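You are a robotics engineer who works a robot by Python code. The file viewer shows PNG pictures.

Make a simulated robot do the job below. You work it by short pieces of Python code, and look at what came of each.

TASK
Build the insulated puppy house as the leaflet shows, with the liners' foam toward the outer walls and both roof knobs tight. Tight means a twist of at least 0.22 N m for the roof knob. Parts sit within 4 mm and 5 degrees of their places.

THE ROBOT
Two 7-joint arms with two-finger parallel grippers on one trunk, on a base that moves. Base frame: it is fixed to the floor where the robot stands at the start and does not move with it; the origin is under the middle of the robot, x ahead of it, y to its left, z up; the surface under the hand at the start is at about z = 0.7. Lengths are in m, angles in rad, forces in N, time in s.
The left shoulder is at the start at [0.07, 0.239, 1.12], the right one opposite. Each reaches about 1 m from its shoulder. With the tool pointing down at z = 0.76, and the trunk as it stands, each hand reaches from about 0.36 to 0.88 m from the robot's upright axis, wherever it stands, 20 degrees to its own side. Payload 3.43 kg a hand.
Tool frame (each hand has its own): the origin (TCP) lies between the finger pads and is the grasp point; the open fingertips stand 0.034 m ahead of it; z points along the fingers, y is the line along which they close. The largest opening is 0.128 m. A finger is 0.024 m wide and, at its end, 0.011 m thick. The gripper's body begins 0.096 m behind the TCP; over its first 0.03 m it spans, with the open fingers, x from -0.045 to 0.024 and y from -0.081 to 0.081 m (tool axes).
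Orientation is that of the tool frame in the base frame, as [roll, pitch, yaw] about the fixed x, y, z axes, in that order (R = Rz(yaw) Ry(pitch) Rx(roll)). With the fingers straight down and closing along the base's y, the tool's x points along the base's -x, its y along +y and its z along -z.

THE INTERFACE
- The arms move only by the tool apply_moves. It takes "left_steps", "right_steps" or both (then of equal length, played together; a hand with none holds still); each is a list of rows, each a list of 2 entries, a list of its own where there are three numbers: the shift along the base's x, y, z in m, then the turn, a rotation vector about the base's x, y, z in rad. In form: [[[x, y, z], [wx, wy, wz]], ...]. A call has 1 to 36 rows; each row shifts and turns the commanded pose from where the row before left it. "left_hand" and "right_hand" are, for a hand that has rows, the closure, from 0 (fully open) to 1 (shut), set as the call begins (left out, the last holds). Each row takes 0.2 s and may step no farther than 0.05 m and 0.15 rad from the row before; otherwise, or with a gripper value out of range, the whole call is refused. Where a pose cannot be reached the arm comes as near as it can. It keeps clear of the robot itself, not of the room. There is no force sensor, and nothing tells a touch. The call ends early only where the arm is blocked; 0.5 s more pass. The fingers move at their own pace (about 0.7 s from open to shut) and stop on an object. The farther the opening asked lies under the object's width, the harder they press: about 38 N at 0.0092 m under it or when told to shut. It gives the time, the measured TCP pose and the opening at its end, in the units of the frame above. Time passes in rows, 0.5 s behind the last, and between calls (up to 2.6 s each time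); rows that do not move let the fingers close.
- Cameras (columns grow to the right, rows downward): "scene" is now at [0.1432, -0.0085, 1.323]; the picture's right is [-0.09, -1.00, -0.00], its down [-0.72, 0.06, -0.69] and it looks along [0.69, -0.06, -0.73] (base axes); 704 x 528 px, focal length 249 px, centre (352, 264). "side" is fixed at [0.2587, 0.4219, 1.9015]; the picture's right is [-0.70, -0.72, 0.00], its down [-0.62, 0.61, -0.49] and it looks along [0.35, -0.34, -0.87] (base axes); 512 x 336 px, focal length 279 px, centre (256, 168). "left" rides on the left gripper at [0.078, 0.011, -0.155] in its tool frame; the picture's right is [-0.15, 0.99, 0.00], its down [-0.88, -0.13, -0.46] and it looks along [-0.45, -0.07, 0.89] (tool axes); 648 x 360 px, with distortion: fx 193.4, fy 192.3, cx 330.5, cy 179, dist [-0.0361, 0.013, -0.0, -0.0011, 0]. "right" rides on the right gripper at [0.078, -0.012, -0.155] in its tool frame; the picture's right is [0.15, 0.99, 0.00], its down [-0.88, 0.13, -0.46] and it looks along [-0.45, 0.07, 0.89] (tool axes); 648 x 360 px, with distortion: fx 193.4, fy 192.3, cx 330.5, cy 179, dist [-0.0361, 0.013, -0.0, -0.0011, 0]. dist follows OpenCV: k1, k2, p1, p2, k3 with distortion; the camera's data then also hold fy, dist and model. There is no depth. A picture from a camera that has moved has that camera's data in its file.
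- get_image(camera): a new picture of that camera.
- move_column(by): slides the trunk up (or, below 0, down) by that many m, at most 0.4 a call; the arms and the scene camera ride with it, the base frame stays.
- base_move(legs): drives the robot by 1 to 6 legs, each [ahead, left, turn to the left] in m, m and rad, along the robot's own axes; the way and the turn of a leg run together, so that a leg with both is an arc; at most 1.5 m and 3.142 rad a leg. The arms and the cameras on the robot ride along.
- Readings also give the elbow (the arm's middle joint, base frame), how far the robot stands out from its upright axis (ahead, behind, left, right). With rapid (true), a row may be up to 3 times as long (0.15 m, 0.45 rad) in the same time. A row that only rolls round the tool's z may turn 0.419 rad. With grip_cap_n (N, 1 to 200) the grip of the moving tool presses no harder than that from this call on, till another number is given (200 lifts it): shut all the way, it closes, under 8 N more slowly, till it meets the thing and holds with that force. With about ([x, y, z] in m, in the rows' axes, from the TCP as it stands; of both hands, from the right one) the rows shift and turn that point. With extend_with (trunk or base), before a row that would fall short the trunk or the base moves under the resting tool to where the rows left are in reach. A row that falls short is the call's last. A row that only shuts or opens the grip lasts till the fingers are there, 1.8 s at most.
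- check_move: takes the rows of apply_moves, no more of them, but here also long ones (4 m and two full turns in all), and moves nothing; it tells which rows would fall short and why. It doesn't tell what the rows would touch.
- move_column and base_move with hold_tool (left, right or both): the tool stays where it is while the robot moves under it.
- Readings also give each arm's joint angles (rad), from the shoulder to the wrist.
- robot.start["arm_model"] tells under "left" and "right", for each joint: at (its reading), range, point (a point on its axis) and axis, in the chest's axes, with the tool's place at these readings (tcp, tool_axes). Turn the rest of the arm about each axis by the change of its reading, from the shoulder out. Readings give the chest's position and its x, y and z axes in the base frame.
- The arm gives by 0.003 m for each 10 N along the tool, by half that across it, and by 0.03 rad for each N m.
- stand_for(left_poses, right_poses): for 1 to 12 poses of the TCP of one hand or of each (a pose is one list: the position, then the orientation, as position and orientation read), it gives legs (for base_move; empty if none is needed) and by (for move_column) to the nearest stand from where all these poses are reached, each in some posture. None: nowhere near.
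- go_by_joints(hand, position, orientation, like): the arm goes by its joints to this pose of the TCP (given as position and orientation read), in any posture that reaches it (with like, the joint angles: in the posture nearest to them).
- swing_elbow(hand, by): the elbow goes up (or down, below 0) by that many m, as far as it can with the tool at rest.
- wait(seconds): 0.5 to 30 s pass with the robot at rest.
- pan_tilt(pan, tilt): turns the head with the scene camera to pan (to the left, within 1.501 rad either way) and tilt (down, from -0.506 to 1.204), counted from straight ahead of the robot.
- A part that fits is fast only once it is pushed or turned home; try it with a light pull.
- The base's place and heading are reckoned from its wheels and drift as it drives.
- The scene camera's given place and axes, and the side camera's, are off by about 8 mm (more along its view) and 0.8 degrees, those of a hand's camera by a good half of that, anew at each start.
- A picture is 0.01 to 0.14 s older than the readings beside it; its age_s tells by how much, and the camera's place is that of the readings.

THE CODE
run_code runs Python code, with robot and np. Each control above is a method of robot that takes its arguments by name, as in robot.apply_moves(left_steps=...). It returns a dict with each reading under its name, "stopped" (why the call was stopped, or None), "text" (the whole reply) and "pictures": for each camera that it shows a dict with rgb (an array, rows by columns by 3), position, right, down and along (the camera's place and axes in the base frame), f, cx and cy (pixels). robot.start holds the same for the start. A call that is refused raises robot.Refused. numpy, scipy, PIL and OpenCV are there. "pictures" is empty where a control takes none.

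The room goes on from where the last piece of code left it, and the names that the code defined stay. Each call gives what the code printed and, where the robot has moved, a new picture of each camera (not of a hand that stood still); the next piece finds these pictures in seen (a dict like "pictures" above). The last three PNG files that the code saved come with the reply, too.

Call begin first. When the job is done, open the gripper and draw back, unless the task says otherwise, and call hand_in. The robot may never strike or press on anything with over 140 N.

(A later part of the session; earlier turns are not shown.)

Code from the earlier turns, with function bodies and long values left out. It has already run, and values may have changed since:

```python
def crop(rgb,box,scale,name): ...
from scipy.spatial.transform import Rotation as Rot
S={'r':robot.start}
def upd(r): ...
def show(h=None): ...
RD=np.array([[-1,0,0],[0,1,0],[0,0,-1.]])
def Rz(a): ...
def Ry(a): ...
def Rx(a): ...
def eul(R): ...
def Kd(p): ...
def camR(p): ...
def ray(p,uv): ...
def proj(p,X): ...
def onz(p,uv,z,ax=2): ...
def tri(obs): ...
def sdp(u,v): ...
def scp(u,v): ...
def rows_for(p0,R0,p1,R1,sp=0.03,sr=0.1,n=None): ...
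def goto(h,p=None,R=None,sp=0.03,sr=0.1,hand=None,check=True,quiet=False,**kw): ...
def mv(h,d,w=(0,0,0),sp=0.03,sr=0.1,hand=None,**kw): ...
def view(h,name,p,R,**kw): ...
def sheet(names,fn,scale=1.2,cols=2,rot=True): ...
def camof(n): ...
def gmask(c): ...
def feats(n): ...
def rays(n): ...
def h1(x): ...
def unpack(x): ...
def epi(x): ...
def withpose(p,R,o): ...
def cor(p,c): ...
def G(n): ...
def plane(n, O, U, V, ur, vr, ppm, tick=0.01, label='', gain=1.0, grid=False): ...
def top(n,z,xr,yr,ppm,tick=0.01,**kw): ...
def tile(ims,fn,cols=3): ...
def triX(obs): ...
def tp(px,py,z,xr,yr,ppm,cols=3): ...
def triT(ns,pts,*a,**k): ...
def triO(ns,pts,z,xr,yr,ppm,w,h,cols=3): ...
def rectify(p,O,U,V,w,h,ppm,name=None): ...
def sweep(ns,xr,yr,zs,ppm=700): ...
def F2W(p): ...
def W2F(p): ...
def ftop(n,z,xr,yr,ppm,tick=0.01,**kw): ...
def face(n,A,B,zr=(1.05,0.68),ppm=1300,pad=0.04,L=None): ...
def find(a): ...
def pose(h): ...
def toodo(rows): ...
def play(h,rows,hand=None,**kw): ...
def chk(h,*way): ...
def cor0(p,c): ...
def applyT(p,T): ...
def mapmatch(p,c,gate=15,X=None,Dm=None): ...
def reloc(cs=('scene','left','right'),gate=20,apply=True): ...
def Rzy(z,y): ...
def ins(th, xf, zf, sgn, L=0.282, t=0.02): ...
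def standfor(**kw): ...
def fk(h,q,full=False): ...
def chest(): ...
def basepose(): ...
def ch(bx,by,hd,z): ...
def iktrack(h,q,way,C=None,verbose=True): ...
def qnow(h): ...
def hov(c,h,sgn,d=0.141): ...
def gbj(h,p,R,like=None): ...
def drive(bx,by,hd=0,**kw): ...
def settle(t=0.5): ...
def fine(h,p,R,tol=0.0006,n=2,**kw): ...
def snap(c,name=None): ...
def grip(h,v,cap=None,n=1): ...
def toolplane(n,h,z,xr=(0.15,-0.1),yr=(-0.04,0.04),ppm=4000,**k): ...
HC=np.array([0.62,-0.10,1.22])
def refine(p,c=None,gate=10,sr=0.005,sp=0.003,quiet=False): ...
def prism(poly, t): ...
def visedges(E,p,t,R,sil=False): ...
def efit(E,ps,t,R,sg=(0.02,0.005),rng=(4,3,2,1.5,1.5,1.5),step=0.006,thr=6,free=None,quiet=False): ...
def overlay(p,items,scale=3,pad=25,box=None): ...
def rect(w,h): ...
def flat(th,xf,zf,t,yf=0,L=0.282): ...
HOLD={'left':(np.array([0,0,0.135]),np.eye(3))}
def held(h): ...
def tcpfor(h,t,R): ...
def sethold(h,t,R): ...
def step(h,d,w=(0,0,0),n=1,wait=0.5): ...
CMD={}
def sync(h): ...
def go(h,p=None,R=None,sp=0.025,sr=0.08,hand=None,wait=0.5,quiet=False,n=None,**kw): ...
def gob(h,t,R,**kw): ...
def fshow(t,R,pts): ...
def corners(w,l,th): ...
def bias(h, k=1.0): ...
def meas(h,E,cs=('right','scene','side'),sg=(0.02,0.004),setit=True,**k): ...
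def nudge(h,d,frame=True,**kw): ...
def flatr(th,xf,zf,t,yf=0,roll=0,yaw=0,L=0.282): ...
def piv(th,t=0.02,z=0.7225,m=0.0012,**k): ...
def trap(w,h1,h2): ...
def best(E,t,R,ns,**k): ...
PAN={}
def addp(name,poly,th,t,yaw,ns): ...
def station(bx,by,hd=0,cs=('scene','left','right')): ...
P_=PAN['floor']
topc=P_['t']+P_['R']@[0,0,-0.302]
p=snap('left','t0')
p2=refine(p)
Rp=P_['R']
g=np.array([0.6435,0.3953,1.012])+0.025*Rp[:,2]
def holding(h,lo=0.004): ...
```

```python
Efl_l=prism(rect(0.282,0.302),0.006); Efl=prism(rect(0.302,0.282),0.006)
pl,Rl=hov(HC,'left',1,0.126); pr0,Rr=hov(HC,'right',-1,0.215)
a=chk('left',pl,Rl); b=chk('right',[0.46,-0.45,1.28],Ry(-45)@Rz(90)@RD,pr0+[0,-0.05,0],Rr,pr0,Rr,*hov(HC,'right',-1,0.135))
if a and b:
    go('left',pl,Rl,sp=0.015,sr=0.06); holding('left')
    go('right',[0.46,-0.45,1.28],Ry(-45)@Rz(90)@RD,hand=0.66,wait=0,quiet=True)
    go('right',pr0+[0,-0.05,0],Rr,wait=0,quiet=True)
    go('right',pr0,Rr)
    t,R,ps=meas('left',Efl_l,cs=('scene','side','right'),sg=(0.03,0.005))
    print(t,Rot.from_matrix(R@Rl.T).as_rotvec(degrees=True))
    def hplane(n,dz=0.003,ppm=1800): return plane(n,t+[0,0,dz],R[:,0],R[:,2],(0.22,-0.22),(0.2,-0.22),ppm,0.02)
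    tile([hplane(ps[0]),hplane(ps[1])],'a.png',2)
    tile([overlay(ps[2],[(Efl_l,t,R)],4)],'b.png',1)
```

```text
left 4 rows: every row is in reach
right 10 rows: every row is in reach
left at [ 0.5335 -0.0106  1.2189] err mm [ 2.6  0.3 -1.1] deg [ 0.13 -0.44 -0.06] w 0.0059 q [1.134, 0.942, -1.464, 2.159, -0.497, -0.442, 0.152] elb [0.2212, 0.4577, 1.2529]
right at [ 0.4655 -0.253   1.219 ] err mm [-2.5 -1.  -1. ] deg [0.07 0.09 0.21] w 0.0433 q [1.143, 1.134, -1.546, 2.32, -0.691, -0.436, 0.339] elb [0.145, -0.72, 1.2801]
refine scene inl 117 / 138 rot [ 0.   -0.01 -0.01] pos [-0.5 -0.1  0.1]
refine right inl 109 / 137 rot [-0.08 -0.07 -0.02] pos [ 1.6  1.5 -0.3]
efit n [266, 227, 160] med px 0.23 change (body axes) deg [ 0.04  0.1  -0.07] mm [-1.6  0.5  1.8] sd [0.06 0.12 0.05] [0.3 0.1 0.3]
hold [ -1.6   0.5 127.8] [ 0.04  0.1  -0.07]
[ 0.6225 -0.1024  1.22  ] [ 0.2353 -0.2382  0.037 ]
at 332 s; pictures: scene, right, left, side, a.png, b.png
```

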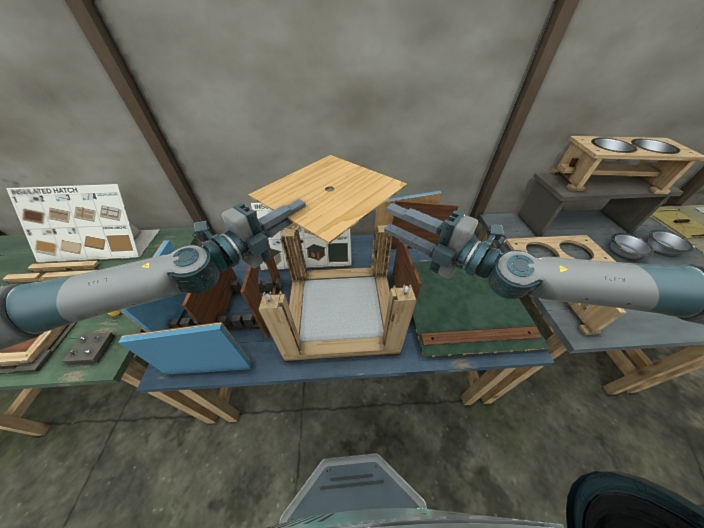

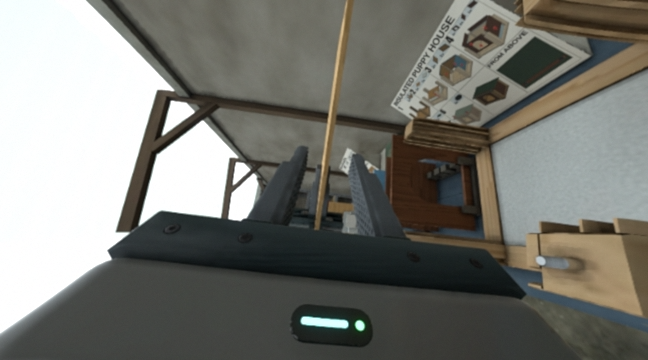

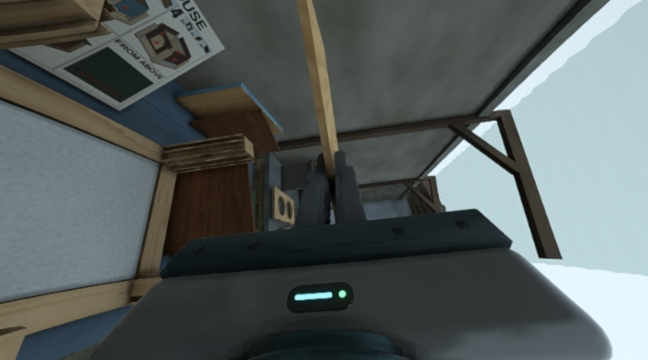

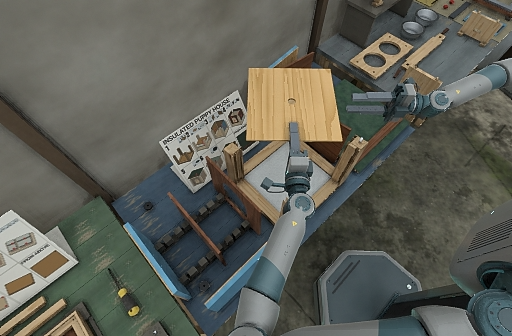

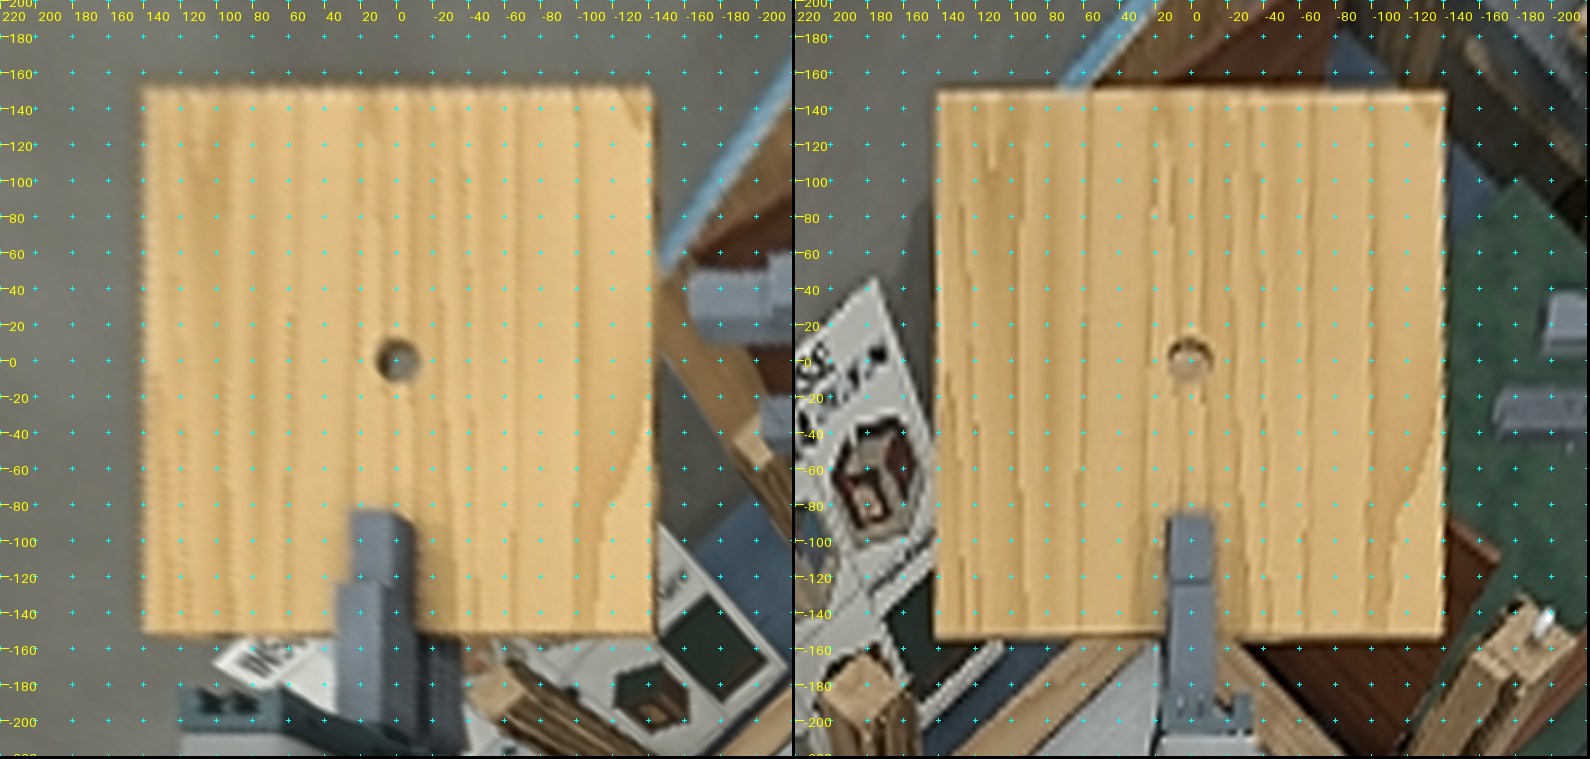

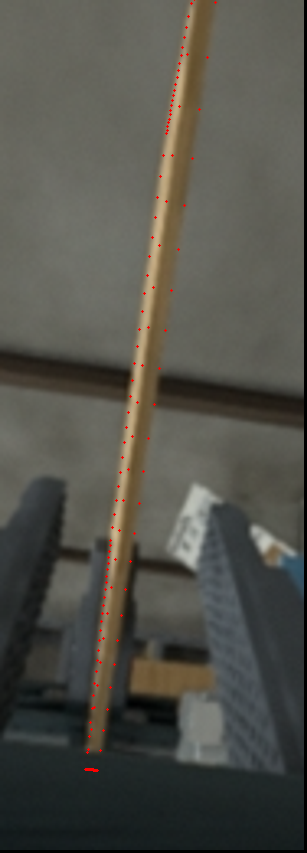

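```python
bias('right',0.7)
Rr2=Rzy(R[:,0],-R[:,1]); print(Rot.from_matrix(Rr2@Rr.T).as_rotvec(degrees=True))
pr1=t-0.131*Rr2[:,2]
go('right',pr1,Rr2,sp=0.012)
p=snap('right','t0')
tile([toolplane('t0','right',-0.010)],'b.png',1)
grip('right',0.87)
grip('right',1.0,cap=200,n=4)
if 0.004<S['r']['right_grip_width']<0.008:
    grip('left',0.66,n=2)
    go('left',CMD['left'][0]-0.10*Rl[:,2],sp=0.015)
    HOLD['right']=(np.array([0,0,0.131]),np.diag([-1.,-1,1]))
    t,R,ps=meas('right',Efl,cs=('scene','side','left'),sg=(0.03,0.005))
    tile([overlay(p,[(Efl,t,R)],5) for p in ps[:2]],'a.png',2)
```

```text
[ 0.2353 -0.2382  0.037 ]
right at [ 0.5294 -0.1983  1.2204] err mm [-0.5 -3.2  1.2] deg [-0.2  -0.04 -0.28] w 0.0433 q [1.229, 0.93, -1.585, 2.161, -0.588, -0.48, 0.279] elb [0.2169, -0.6734, 1.2744]
right width 0.0165 [ 0.529  -0.198   1.2201]
right width 0.0058 [ 0.5294 -0.1981  1.2208]
left width 0.0437 [ 0.5332 -0.0108  1.2198]
left at [0.4631 0.0601 1.2195] err mm [ 2.9  0.3 -0.5] deg [-0.07 -0.15  0.11] w 0.0437 q [0.976, 1.18, -1.36, 2.325, -0.661, -0.377, 0.276] elb [0.1324, 0.5146, 1.2656]
refine scene inl 120 / 134 rot [-0.01  0.    0.  ] pos [-0.2  0.3  0.3]
refine left inl 46 / 57 rot [ 0.04 -0.01  0.02] pos [-0.2  0.   0.5]
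efit n [264, 232, 160] med px 0.21 change (body axes) deg [-0.03  0.36  0.14] mm [ 1.9 -0.6  2.2] sd [0.06 0.12 0.05] [0.3 0.1 0.2]
hold [ -1.9   0.6 133.2] [   0.56    0.04 -179.85]
at 341 s; pictures: scene, right, left, side, b.png, a.png
```

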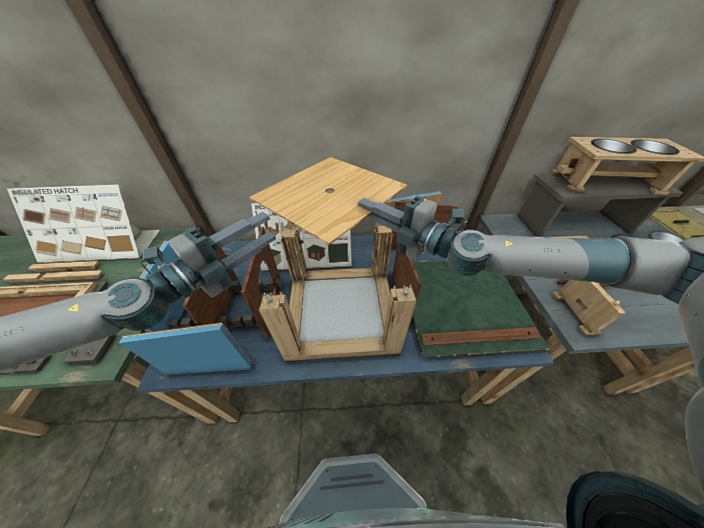

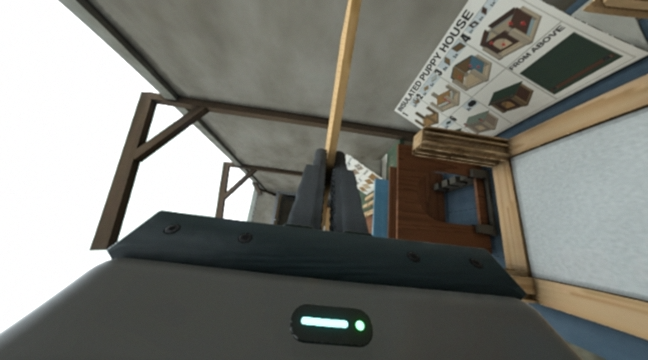

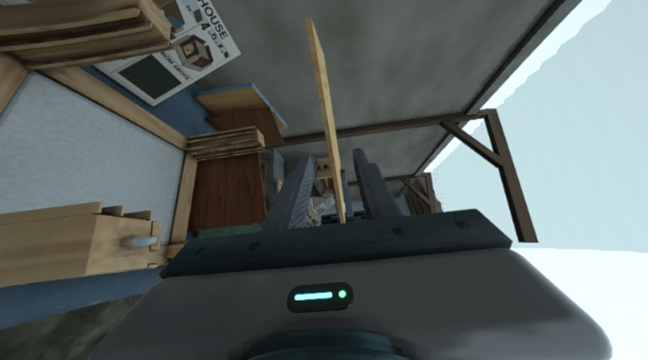

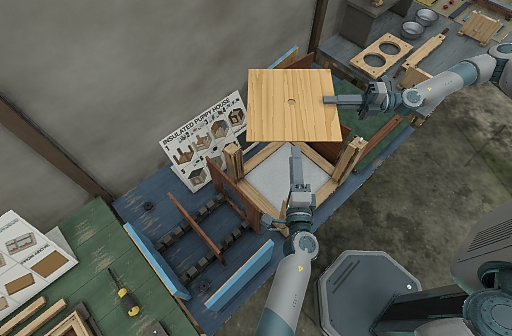

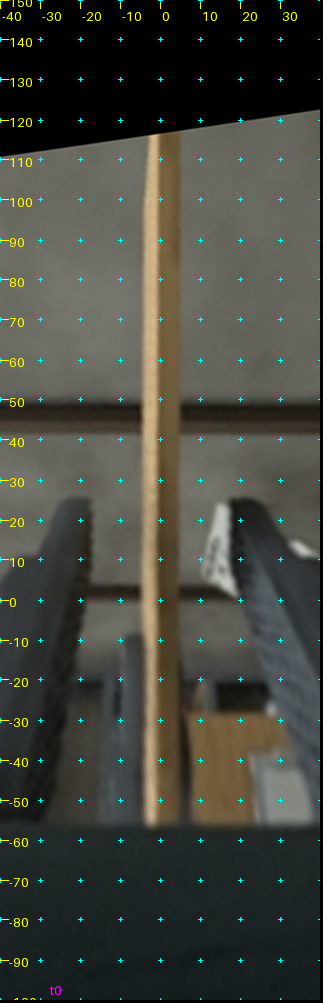

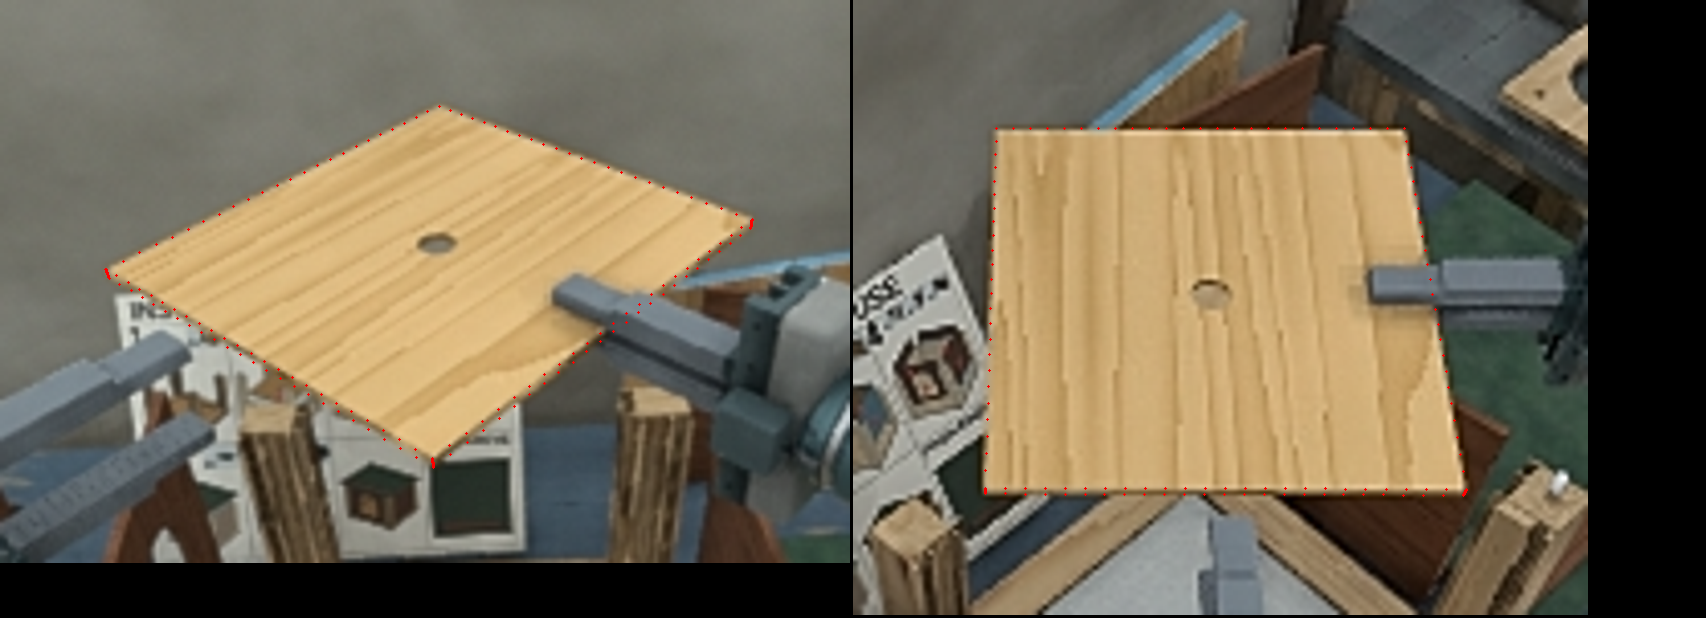

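```python
go('left',[0.46,0.25,1.30],Ry(-45)@Rz(-90)@RD,hand=0.0,wait=0,quiet=True)
go('left',[0.58,0.30,1.25],Rz(-60)@RD,quiet=True)
W=tcpfor('right',*flat(38,0.108,1.09,0.006))
if chk('right',*W,*tcpfor('right',*flat(38,0.108,0.76,0.006)),*tcpfor('right',*flat(7,0.138,0.742,0.006))):
    go('right',*W,sp=0.015,sr=0.06); holding('right')
    t,R,ps=meas('right',Efl,cs=('scene','side')); fshow(t,R,corners(.302,.282,.006))
    bias('right',0.7)
    for z in (1.02,0.94,0.86,0.79): gob('right',*flat(38,0.108,z,0.006),sp=0.015); holding('right')
    go('left',[0.62,0.12,1.2],Rz(-75)@RD,wait=0,quiet=True)
    go('left',[0.62,-0.09,1.13],Rz(-83)@RD)
    bias('right',0.7)
    gob('right',*flat(34,0.113,0.762,0.006),sp=0.008)
    t,R,ps=meas('right',Efl,cs=('left','scene','side')); fshow(t,R,corners(.302,.282,.006))
    tile([overlay(p,[(Efl,t,R)],6) for p in ps[:2]],'a.png',2)
```

```text
right 10 rows: every row is in reach
right at [ 0.4773 -0.1081  1.2627] err mm [ 0.5 -2.   1. ] deg [ 0.16 -0.03  0.09] w 0.0058 q [1.712, 0.271, -1.606, 2.22, 0.827, -1.826, 0.309] elb [0.3739, -0.4343, 1.4371]
refine scene inl 148 / 176 rot [-0.01 -0.01 -0.01] pos [-0.5  0.2  0.2]
efit n [127, 250] med px 0.18 change (body axes) deg [ 0.14 -0.05 -0.07] mm [2.2 1.7 1.5] sd [0.09 0.26 0.08] [0.5 0.2 0.8]
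hold [ -4.1  -1.1 134.6] [   0.48   -0.18 -179.93]
farL [ 110.4  151.9 1091.5]
farR [ 110.9 -150.1 1091.1]
nearL [-111.5  151.3 1265.6]
nearR [-111.  -150.7 1265.2]
right at [ 0.4767 -0.1098  1.1935] err mm [ 2.4 -1.5  2.5] deg [-0.49  0.24  0.04] w 0.0058 q [1.681, 0.257, -1.756, 2.229, 0.731, -1.775, 0.4] elb [0.3739, -0.4266, 1.4072]
right at [ 0.4745 -0.108   1.1127] err mm [0.2 0.3 1.7] deg [-0.44  0.18  0.1 ] w 0.0058 q [1.555, 0.232, -1.88, 2.19, 0.562, -1.752, 0.454] elb [0.3815, -0.4165, 1.3469]
right at [ 0.4743 -0.1093  1.0322] err mm [-0.  -1.   1.2] deg [-0.55  0.18  0.15] w 0.0058 q [1.429, 0.215, -1.99, 2.101, 0.4, -1.702, 0.492] elb [0.3751, -0.4116, 1.2926]
right at [ 0.472  -0.1078  0.962 ] err mm [-2.3  0.6  1. ] deg [-0.55  0.3   0.15] w 0.0058 q [1.319, 0.195, -2.066, 1.99, 0.279, -1.642, 0.522] elb [0.3645, -0.4048, 1.2443]
left at [ 0.6218 -0.0897  1.1281] err mm [ 1.8  0.3 -1.9] deg [ 0.15 -0.3  -0.21] w 0.128 q [1.609, 0.15, -1.641, 1.093, 1.625, -1.527, -0.504] elb [0.3909, 0.1587, 1.3805]
right at [ 0.4687 -0.1096  0.9215] err mm [ 0.8 -1.4  4. ] deg [ 0.18  0.09 -0.17] w 0.0058 q [1.241, 0.166, -2.138, 1.909, 0.143, -1.649, 0.585] elb [0.3521, -0.3885, 1.2098]
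refine left inl 120 / 167 rot [-0.05  0.03 -0.13] pos [-1.1  1.5  0.1]
refine scene inl 113 / 126 rot [-0.03  0.03 -0.01] pos [ 0.6  0.8 -0. ]
efit n [164, 155, 210] med px 0.30 change (body axes) deg [ 0.15  0.03 -0.08] mm [-0.1 -2.6  1.2] sd [0.12 0.12 0.16] [0.3 0.3 0.3]
hold [ -4.    1.5 135.8] [ -0.53   0.41 179.99]
farL [113.1 149.5 763. ]
farR [ 112.6 -152.5  762.3]
nearL [-120.   149.6  921.7]
nearR [-120.5 -152.4  921. ]
at 372 s; pictures: scene, right, left, side, a.png
```

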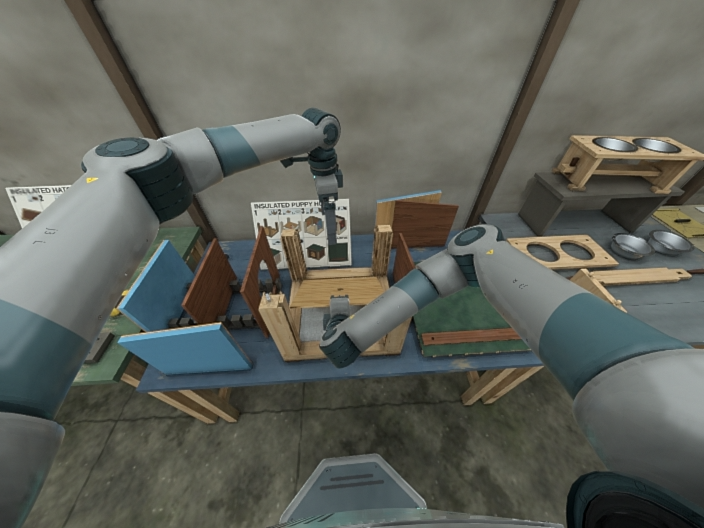

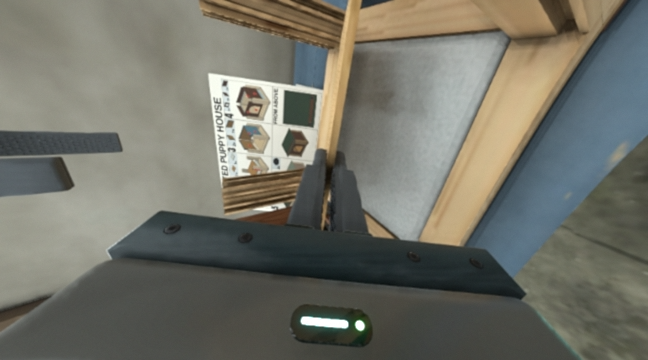

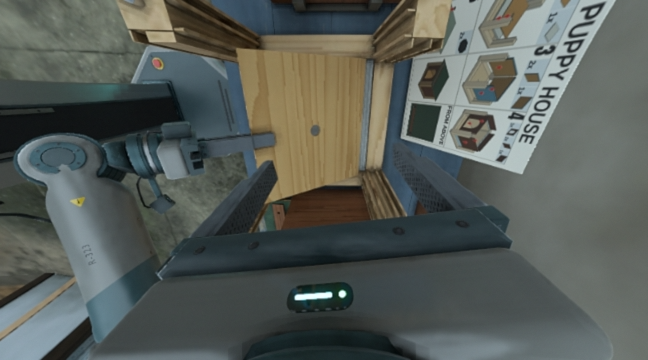

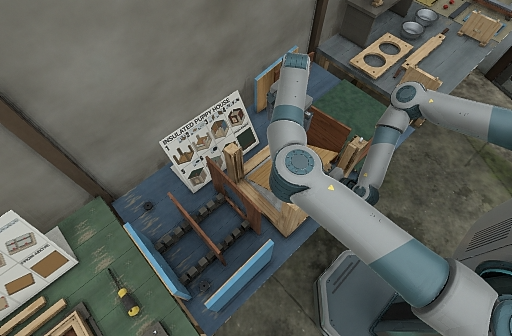

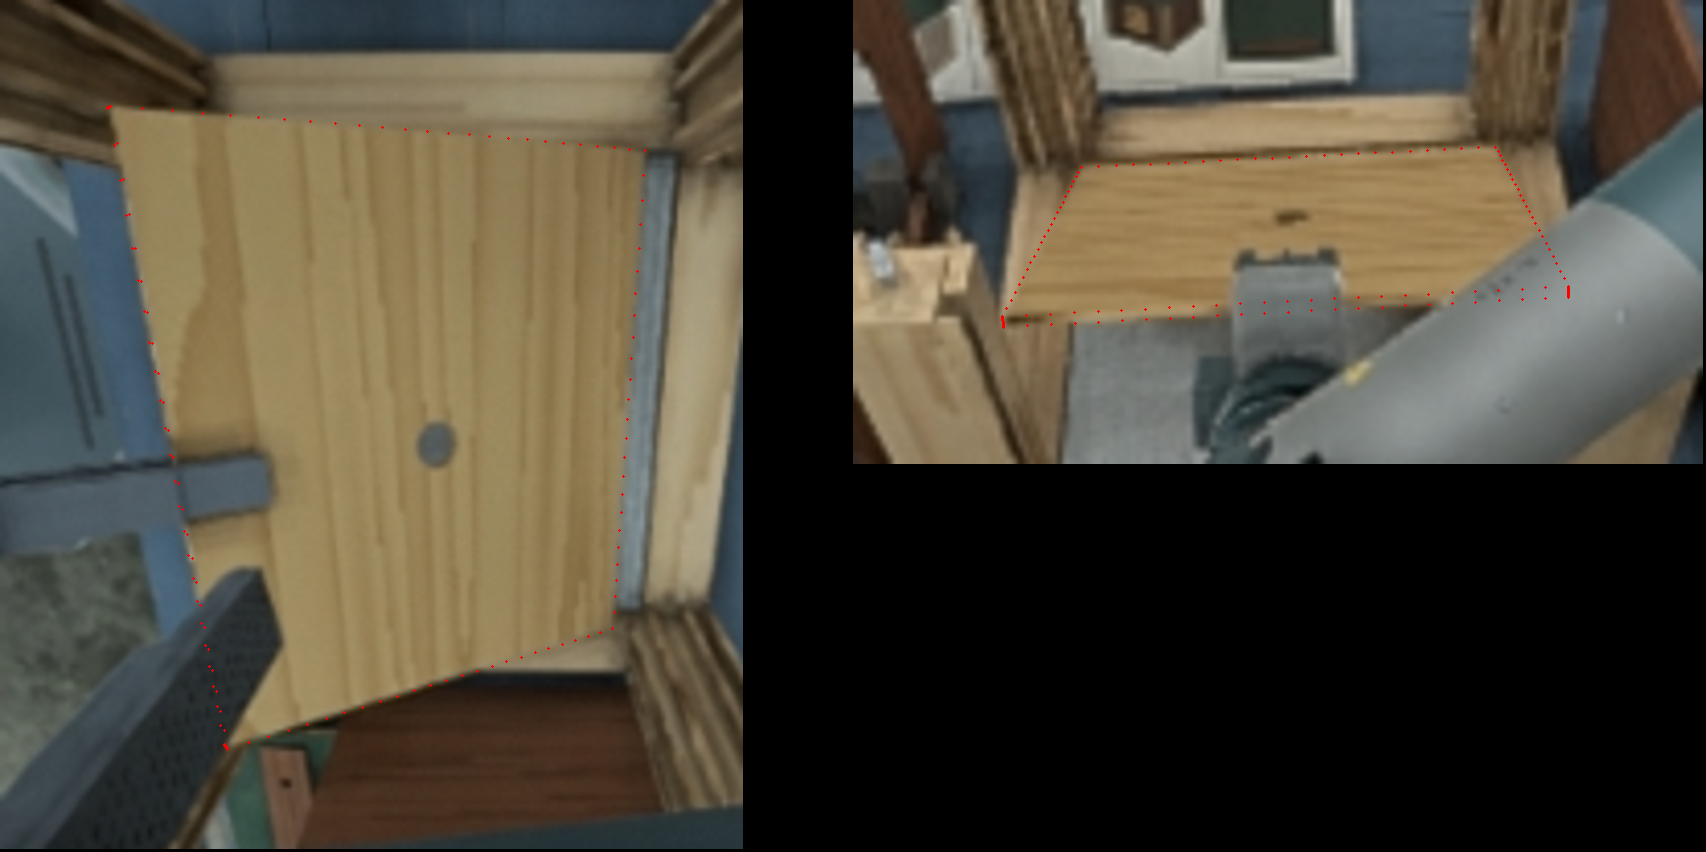

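```python
CF=corners(.302,.282,.006)
def m2(h='right',E=Efl,cs=('left','scene','side'),C_=CF):
    t,R,ps=meas(h,E,cs=cs); fshow(t,R,C_); return t,R,ps
bias('right',0.7)
gob('right',*flatr(28,0.126,0.752,0.006),sp=0.005)
t,R,ps=m2()
```

```text
right at [ 0.4645 -0.1079  0.8845] err mm [-1.4  0.1 -0.9] deg [-0.03 -0.11  0.03] w 0.0058 q [1.161, 0.124, -2.217, 1.806, -0.009, -1.686, 0.649] elb [0.3382, -0.376, 1.1726]
refine left inl 118 / 162 rot [-0.08  0.03 -0.13] pos [-1.   1.7 -0.2]
refine scene inl 107 / 123 rot [-0.03  0.02 -0.01] pos [ 0.1  0.6 -0. ]
efit n [141, 208, 220] med px 0.27 change (body axes) deg [0.11 0.05 0.39] mm [-1.4  0.8  0.5] sd [0.13 0.12 0.16] [0.2 0.4 0.4]
hold [ -2.6   0.7 136.3] [   0.61   -0.58 -179.62]
farL [126.2 149.9 753.6]
farR [ 125.3 -152.1  751.2]
nearL [-123.1  149.5  885.5]
nearR [-123.9 -152.5  883.1]
at 375 s; pictures: scene, right, side
```

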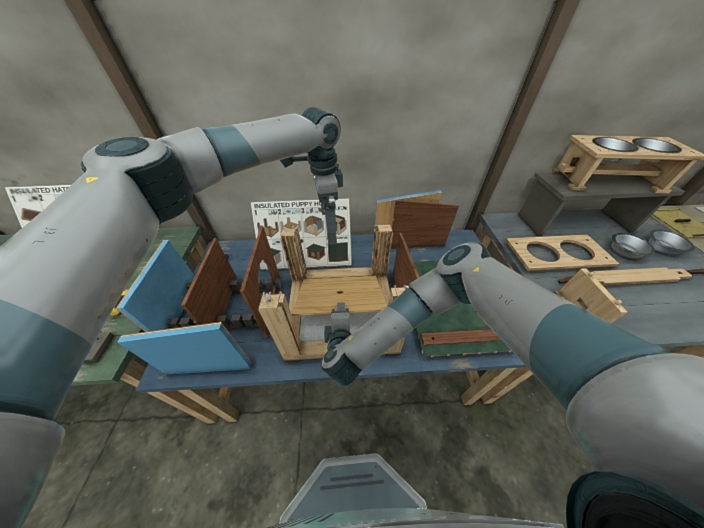

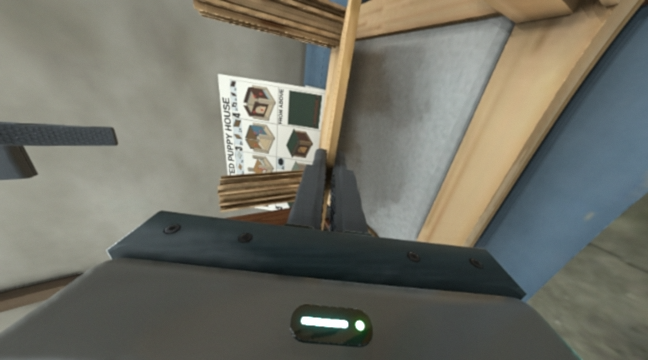

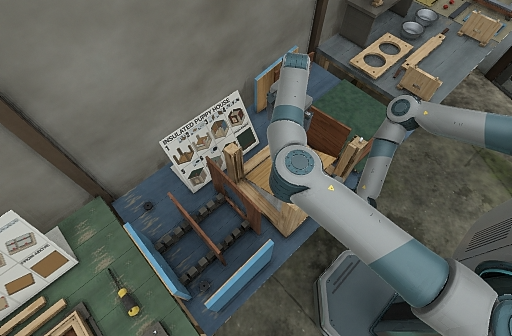

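```python
gob('right',*flatr(27,0.1275,0.751,0.006),sp=0.003)
t,R,ps=m2()
yf=W2F(t+R@[0,0,0.141])[1]
nudge('right',[0.009,-yf*0.8,0],sp=0.002)
t,R,ps=m2()
tile([overlay(p,[(Efl,t,R)],6) for p in ps[:2]],'a.png',2)
```

```text
right at [ 0.4659 -0.1069  0.8762] err mm [ 1.6 -0.5 -3.2] deg [-0.12 -0.15 -0.09] w 0.0058 q [1.129, 0.124, -2.21, 1.78, -0.045, -1.691, 0.63] elb [0.3323, -0.3763, 1.165]
refine left inl 122 / 174 rot [-0.06  0.03 -0.12] pos [-1.1  1.6  0.1]
refine scene inl 111 / 123 rot [-0.04  0.04 -0.02] pos [0.7 1.1 0.2]
efit n [142, 219, 220] med px 0.24 change (body axes) deg [0.03 0.   0.08] mm [-0.3  0.9 -2. ] sd [0.13 0.12 0.17] [0.2 0.4 0.4]
hold [ -2.4  -0.2 134.3] [   0.62   -0.63 -179.54]
farL [128.3 149.7 749.9]
farR [ 127.6 -152.3  750.1]
nearL [-123.2  150.3  877.4]
nearR [-123.9 -151.7  877.7]
right at [ 0.4734 -0.1065  0.8772] err mm [ 0.1 -0.9 -2.2] deg [-0.12 -0.15 -0.09] w 0.0058 q [1.134, 0.122, -2.199, 1.761, -0.04, -1.67, 0.621] elb [0.3359, -0.3766, 1.1648]
refine left inl 115 / 157 rot [-0.07  0.04 -0.13] pos [-1.   1.6 -0. ]
refine scene inl 108 / 127 rot [-0.04  0.02 -0.01] pos [0.2 0.8 0. ]
efit n [133, 198, 220] med px 0.27 change (body axes) deg [ 0.06 -0.08 -0.07] mm [1.4 0.6 0.8] sd [0.13 0.12 0.18] [0.2 0.4 0.5]
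hold [ -3.8  -0.7 135. ] [   0.49   -0.72 -179.61]
farL [136.8 151.5 750.7]
farR [ 135.9 -150.5  751.4]
nearL [-114.6  152.5  878.4]
nearR [-115.5 -149.5  879.2]
at 380 s; pictures: scene, right, side, a.png
```

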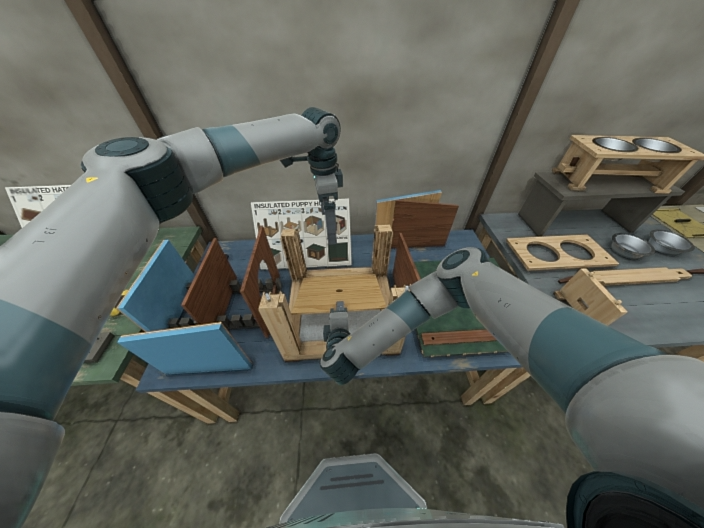

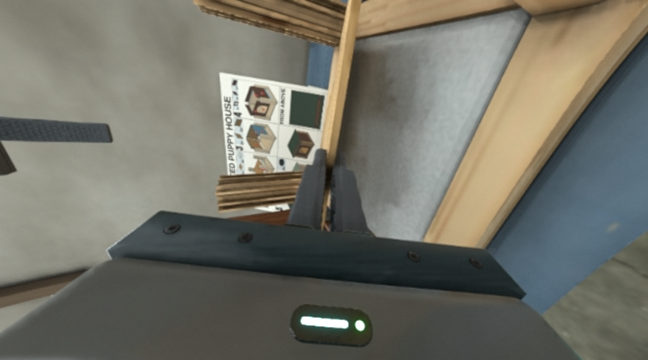

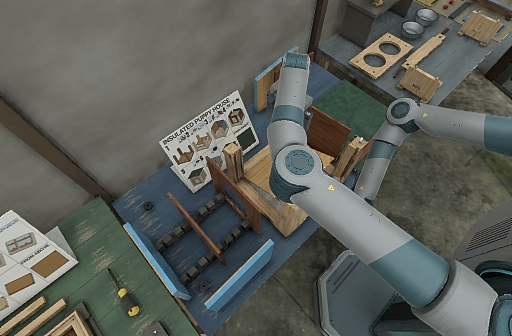

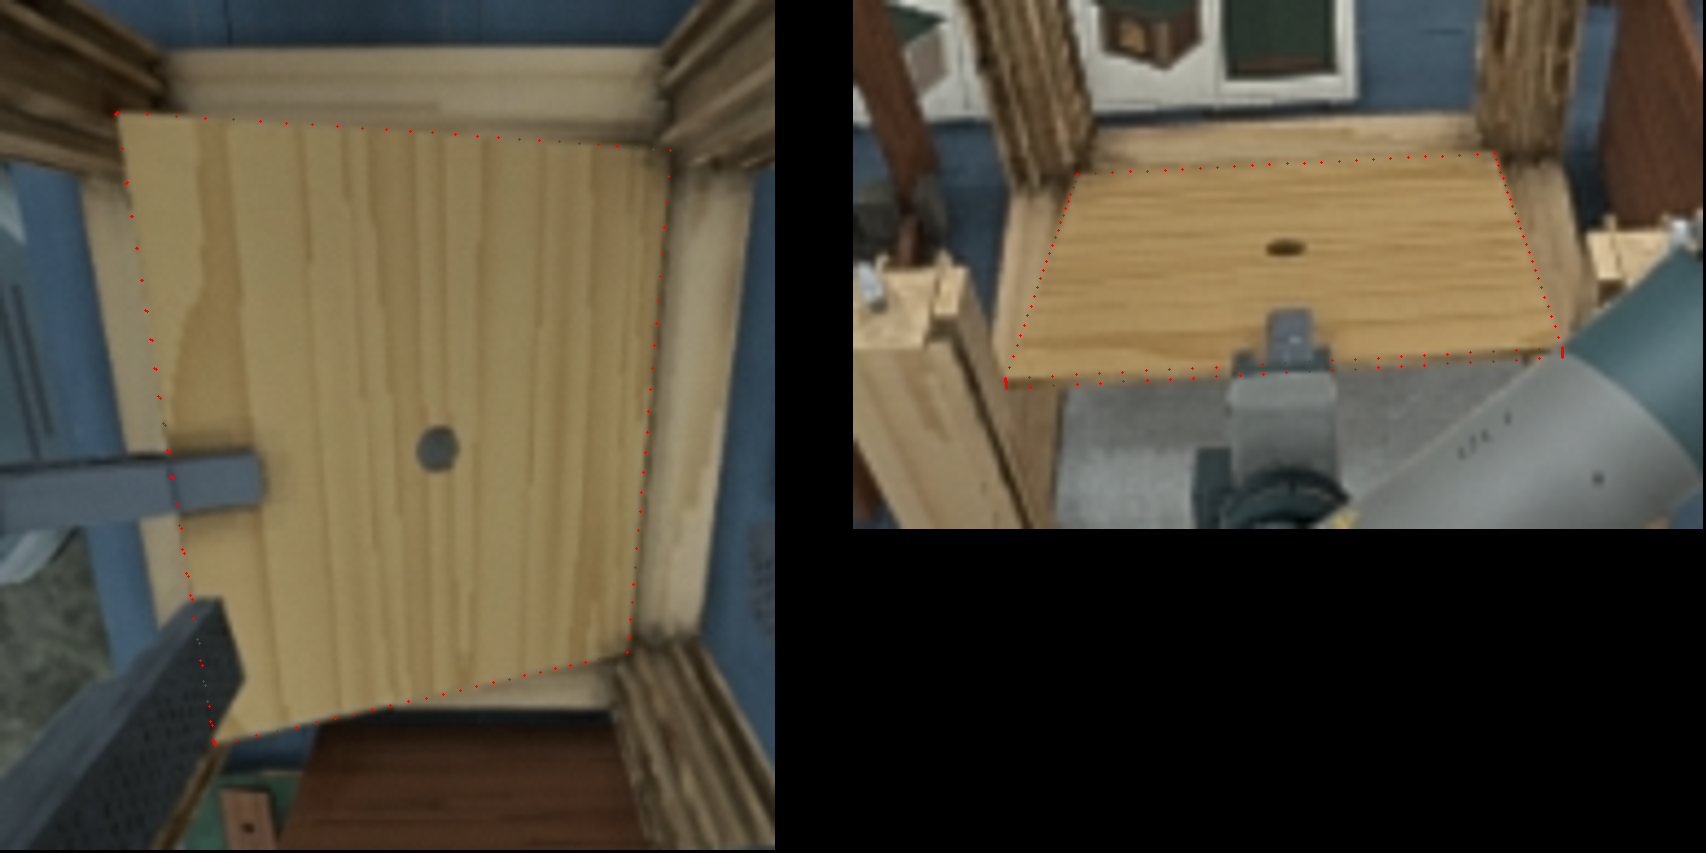

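```python
bias('right',0.6)
gob('right',*flatr(25,0.137,0.7425,0.006,yf=-0.0003),sp=0.003)
t,R,ps=m2()
gob('right',*flatr(20,0.138,0.7422,0.006,yf=-0.0003),sp=0.004)
t,R,ps=m2()
tile([overlay(p,[(Efl,t,R)],6) for p in ps[:2]],'a.png',2)
```

```text
right at [ 0.4698 -0.1069  0.8597] err mm [-0.1  1.4 -0.5] deg [-0.04 -0.06 -0.26] w 0.0058 q [1.058, 0.136, -2.175, 1.707, -0.14, -1.665, 0.597] elb [0.32, -0.3816, 1.1389]
refine left inl 118 / 164 rot [-0.07  0.04 -0.12] pos [-1.   1.6  0. ]
refine scene inl 117 / 131 rot [-0.03  0.02 -0.01] pos [ 0.3  0.6 -0.2]
efit n [148, 223, 213] med px 0.34 change (body axes) deg [-1.16  0.03 -0.2 ] mm [-0.9  0.2  2.7] sd [0.14 0.14 0.2 ] [0.2 0.4 0.5]
hold [ -2.9  -0.9 137.7] [   0.53    1.1  -179.81]
farL [140.6 151.  743.3]
farR [ 140.7 -151.   744.1]
nearL [-117.3  151.2  857.2]
nearR [-117.2 -150.8  858. ]
right at [ 0.4606 -0.1051  0.8409] err mm [ 0.7  1.9 -0.2] deg [ 0.   -0.18 -0.13] w 0.0058 q [0.977, 0.127, -2.173, 1.635, -0.257, -1.688, 0.6] elb [0.3002, -0.3745, 1.1083]
refine left inl 112 / 162 rot [ 0.04 -0.05  0.02] pos [ 0.2  1.6 -1.7]
refine scene inl 124 / 142 rot [-0.03  0.   -0.02] pos [-0.1  0.9 -0.2]
efit n [141, 222, 205] med px 0.27 change (body axes) deg [-0.46  0.18  0.36] mm [-0.4 -1.2  1.7] sd [0.14 0.14 0.21] [0.2 0.5 0.5]
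hold [ -2.6   0.3 139.5] [   0.81    1.82 -179.44]
farL [140.7 152.1 743.1]
farR [ 140.3 -149.9  741. ]
nearL [-125.3  151.8  836.6]
nearR [-125.8 -150.2  834.5]
at 385 s; pictures: scene, right, side, a.png
```

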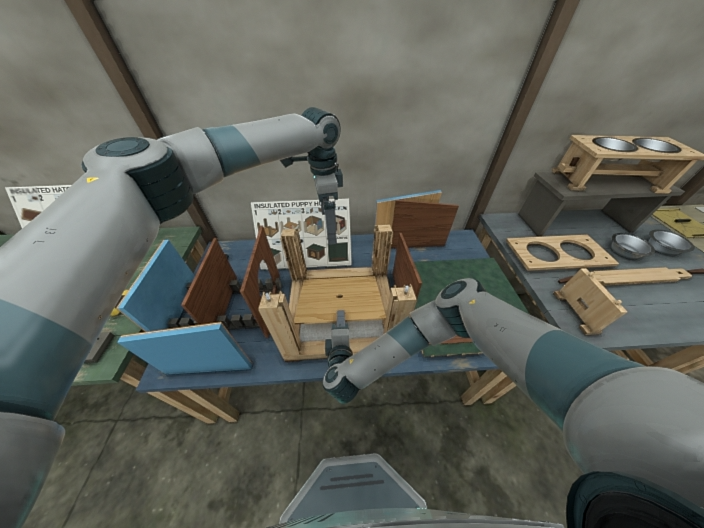

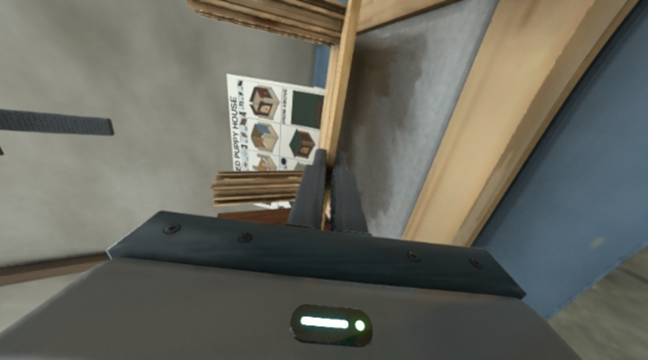

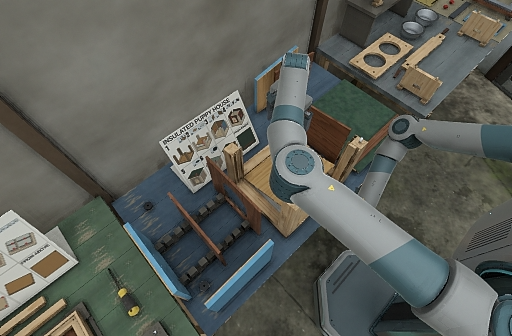

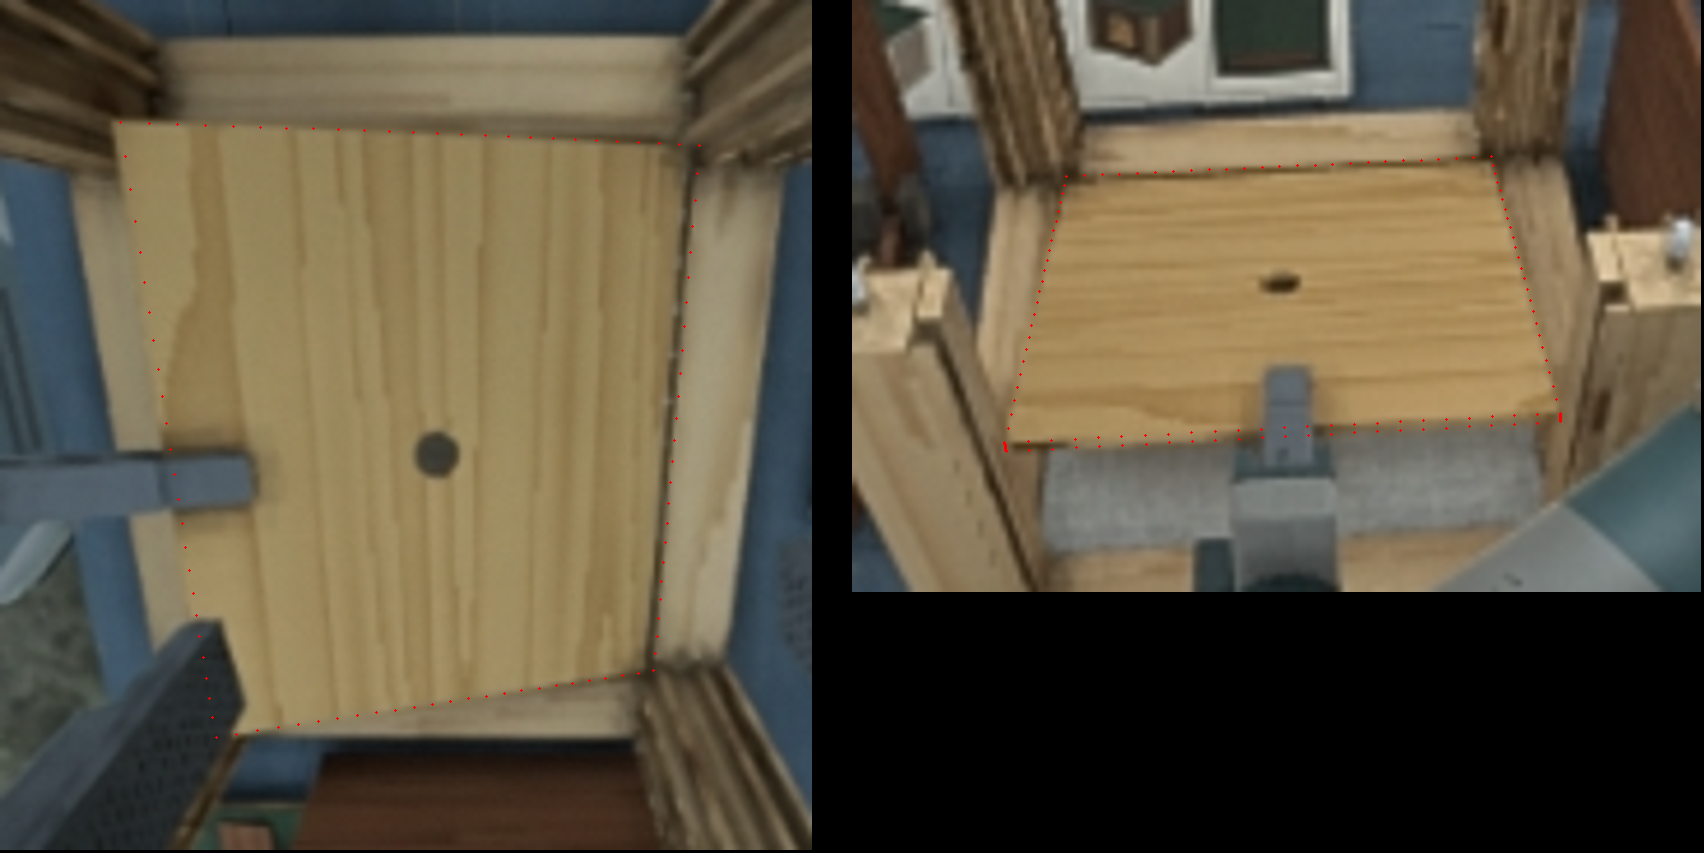

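```python
HOLD['right']=(np.array([-0.0028,0.0003,0.1345]),Rot.from_rotvec([0.55,-0.2,-179.7],degrees=True).as_matrix())
def holechk(ps,t,R):
    obs=[];ims=[]
    for p in ps:
        O=t+R@[0,0.002,0]
        a=rectify(p,O-0.03*R[:,0]-0.03*R[:,2],R[:,0],R[:,2],0.06,0.06,5000).astype(float)
        g=a[...,0]; bg=np.median(g); m=np.clip(bg-g-0.45*(bg-g.min()),0,None)>0
        yy,xx=np.nonzero(m); X=O+(xx.mean()/5000-0.03)*R[:,0]+(yy.mean()/5000-0.03)*R[:,2]
        print(p['cam'],'hole offset (x,z) mm',np.round([xx.mean()/5-30,yy.mean()/5-30],1)); obs.append((p,X))
    X,e=triX(obs); print('hole 3D body mm',np.round(R.T@(X-t)*1000,1),e); return X
t,R=held('right'); fshow(t,R,CF); X=holechk(ps[:2],t,R)
tile([plane(p,t+R@[0,0.003,0],R[:,0],R[:,2],(0.17,-0.17),(0.17,-0.17),2500,0.01,gain=1.2) for p in ps[:2]],'a.png',2)
```

```text
farL [135.1 151.9 741.1]
farR [ 134.3 -150.1  740.5]
nearL [-128.7  152.5  840.6]
nearR [-129.6 -149.5  840. ]
left hole offset (x,z) mm [0.  0.8]
scene hole offset (x,z) mm [-0.2  0.7]
hole 3D body mm [-0.1  1.9  0.8] [0.  0.2]
at 385 s; pictures: a.png
```

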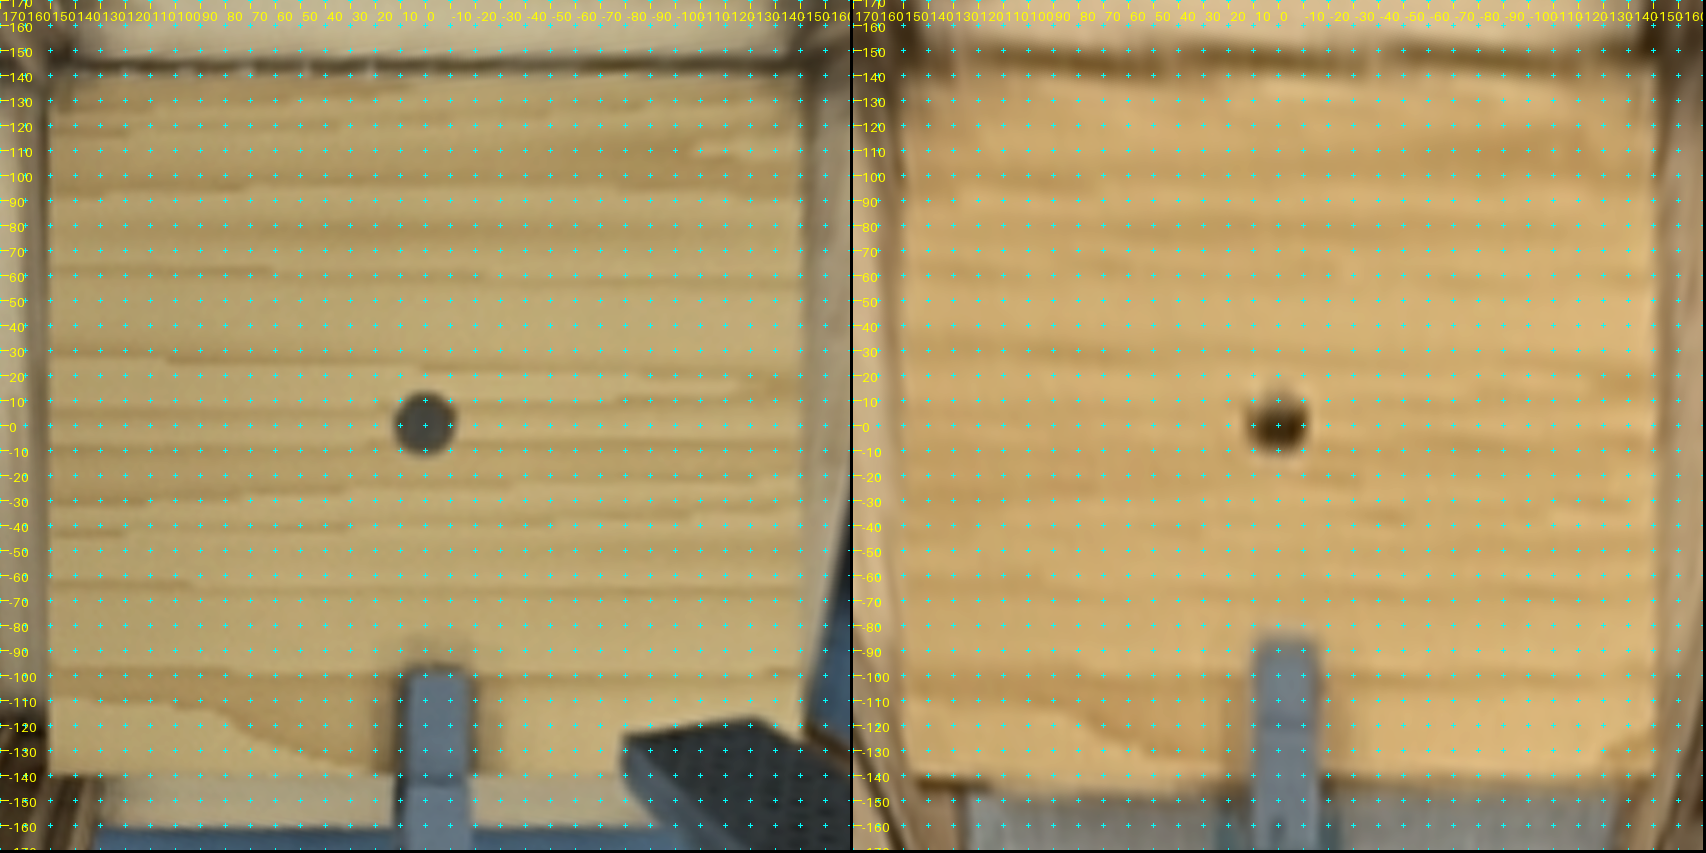

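```python
HOLD['right']=(np.array([-0.0028,0.0003,0.1352]),HOLD['right'][1])
def hchk():
    settle();ps=[refine(snap(c),quiet=True) for c in('left','scene')];t,R=held('right');X=holechk(ps,t,R);t=t+(X-t)-R[:,1]*0.002
    fshow(t,R,CF);return t,R,ps
bias('right',0.8)
gob('right',*flatr(19.5,0.1385,0.7425,0.006,yf=-0.0002),sp=0.002)
t,R,ps=hchk()
yn=W2F(t+R@[0,0,-0.141])[1]
if abs(yn)<0.0012:
    gob('right',*flatr(15,0.139,0.7422,0.006,yf=-0.0002),sp=0.003)
    t,R,ps=hchk()
```

```text
right at [ 0.4626 -0.1081  0.8365] err mm [ 0.9 -1.3 -1. ] deg [0.18 0.29 0.13] w 0.0058 q [0.97, 0.129, -2.182, 1.618, -0.279, -1.681, 0.611] elb [0.298, -0.3746, 1.1088]
left hole offset (x,z) mm [ 1.  -0.8]
scene hole offset (x,z) mm [-0.3 -0.1]
hole 3D body mm [ 0.7  2.  -0.7] [0.3 1.1]
farL [137.9 151.1 740.8]
farR [ 138.6 -150.9  739.9]
nearL [-127.4  150.2  836.3]
nearR [-126.7 -151.8  835.4]
right at [ 0.4544 -0.107   0.8157] err mm [-1.2 -0.3 -0.9] deg [-0.08  0.04  0.22] w 0.0058 q [0.867, 0.126, -2.149, 1.515, -0.426, -1.679, 0.599] elb [0.2695, -0.3777, 1.074]
left hole offset (x,z) mm [-0.5  0.1]
scene hole offset (x,z) mm [-1.4  0.3]
hole 3D body mm [-0.7  1.8  0.2] [0.2 0.7]
farL [137.3 150.6 740.7]
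farR [ 138.5 -151.4  741.1]
nearL [-135.   149.7  813.8]
nearR [-133.9 -152.3  814.2]
at 390 s; pictures: scene, right, side
```

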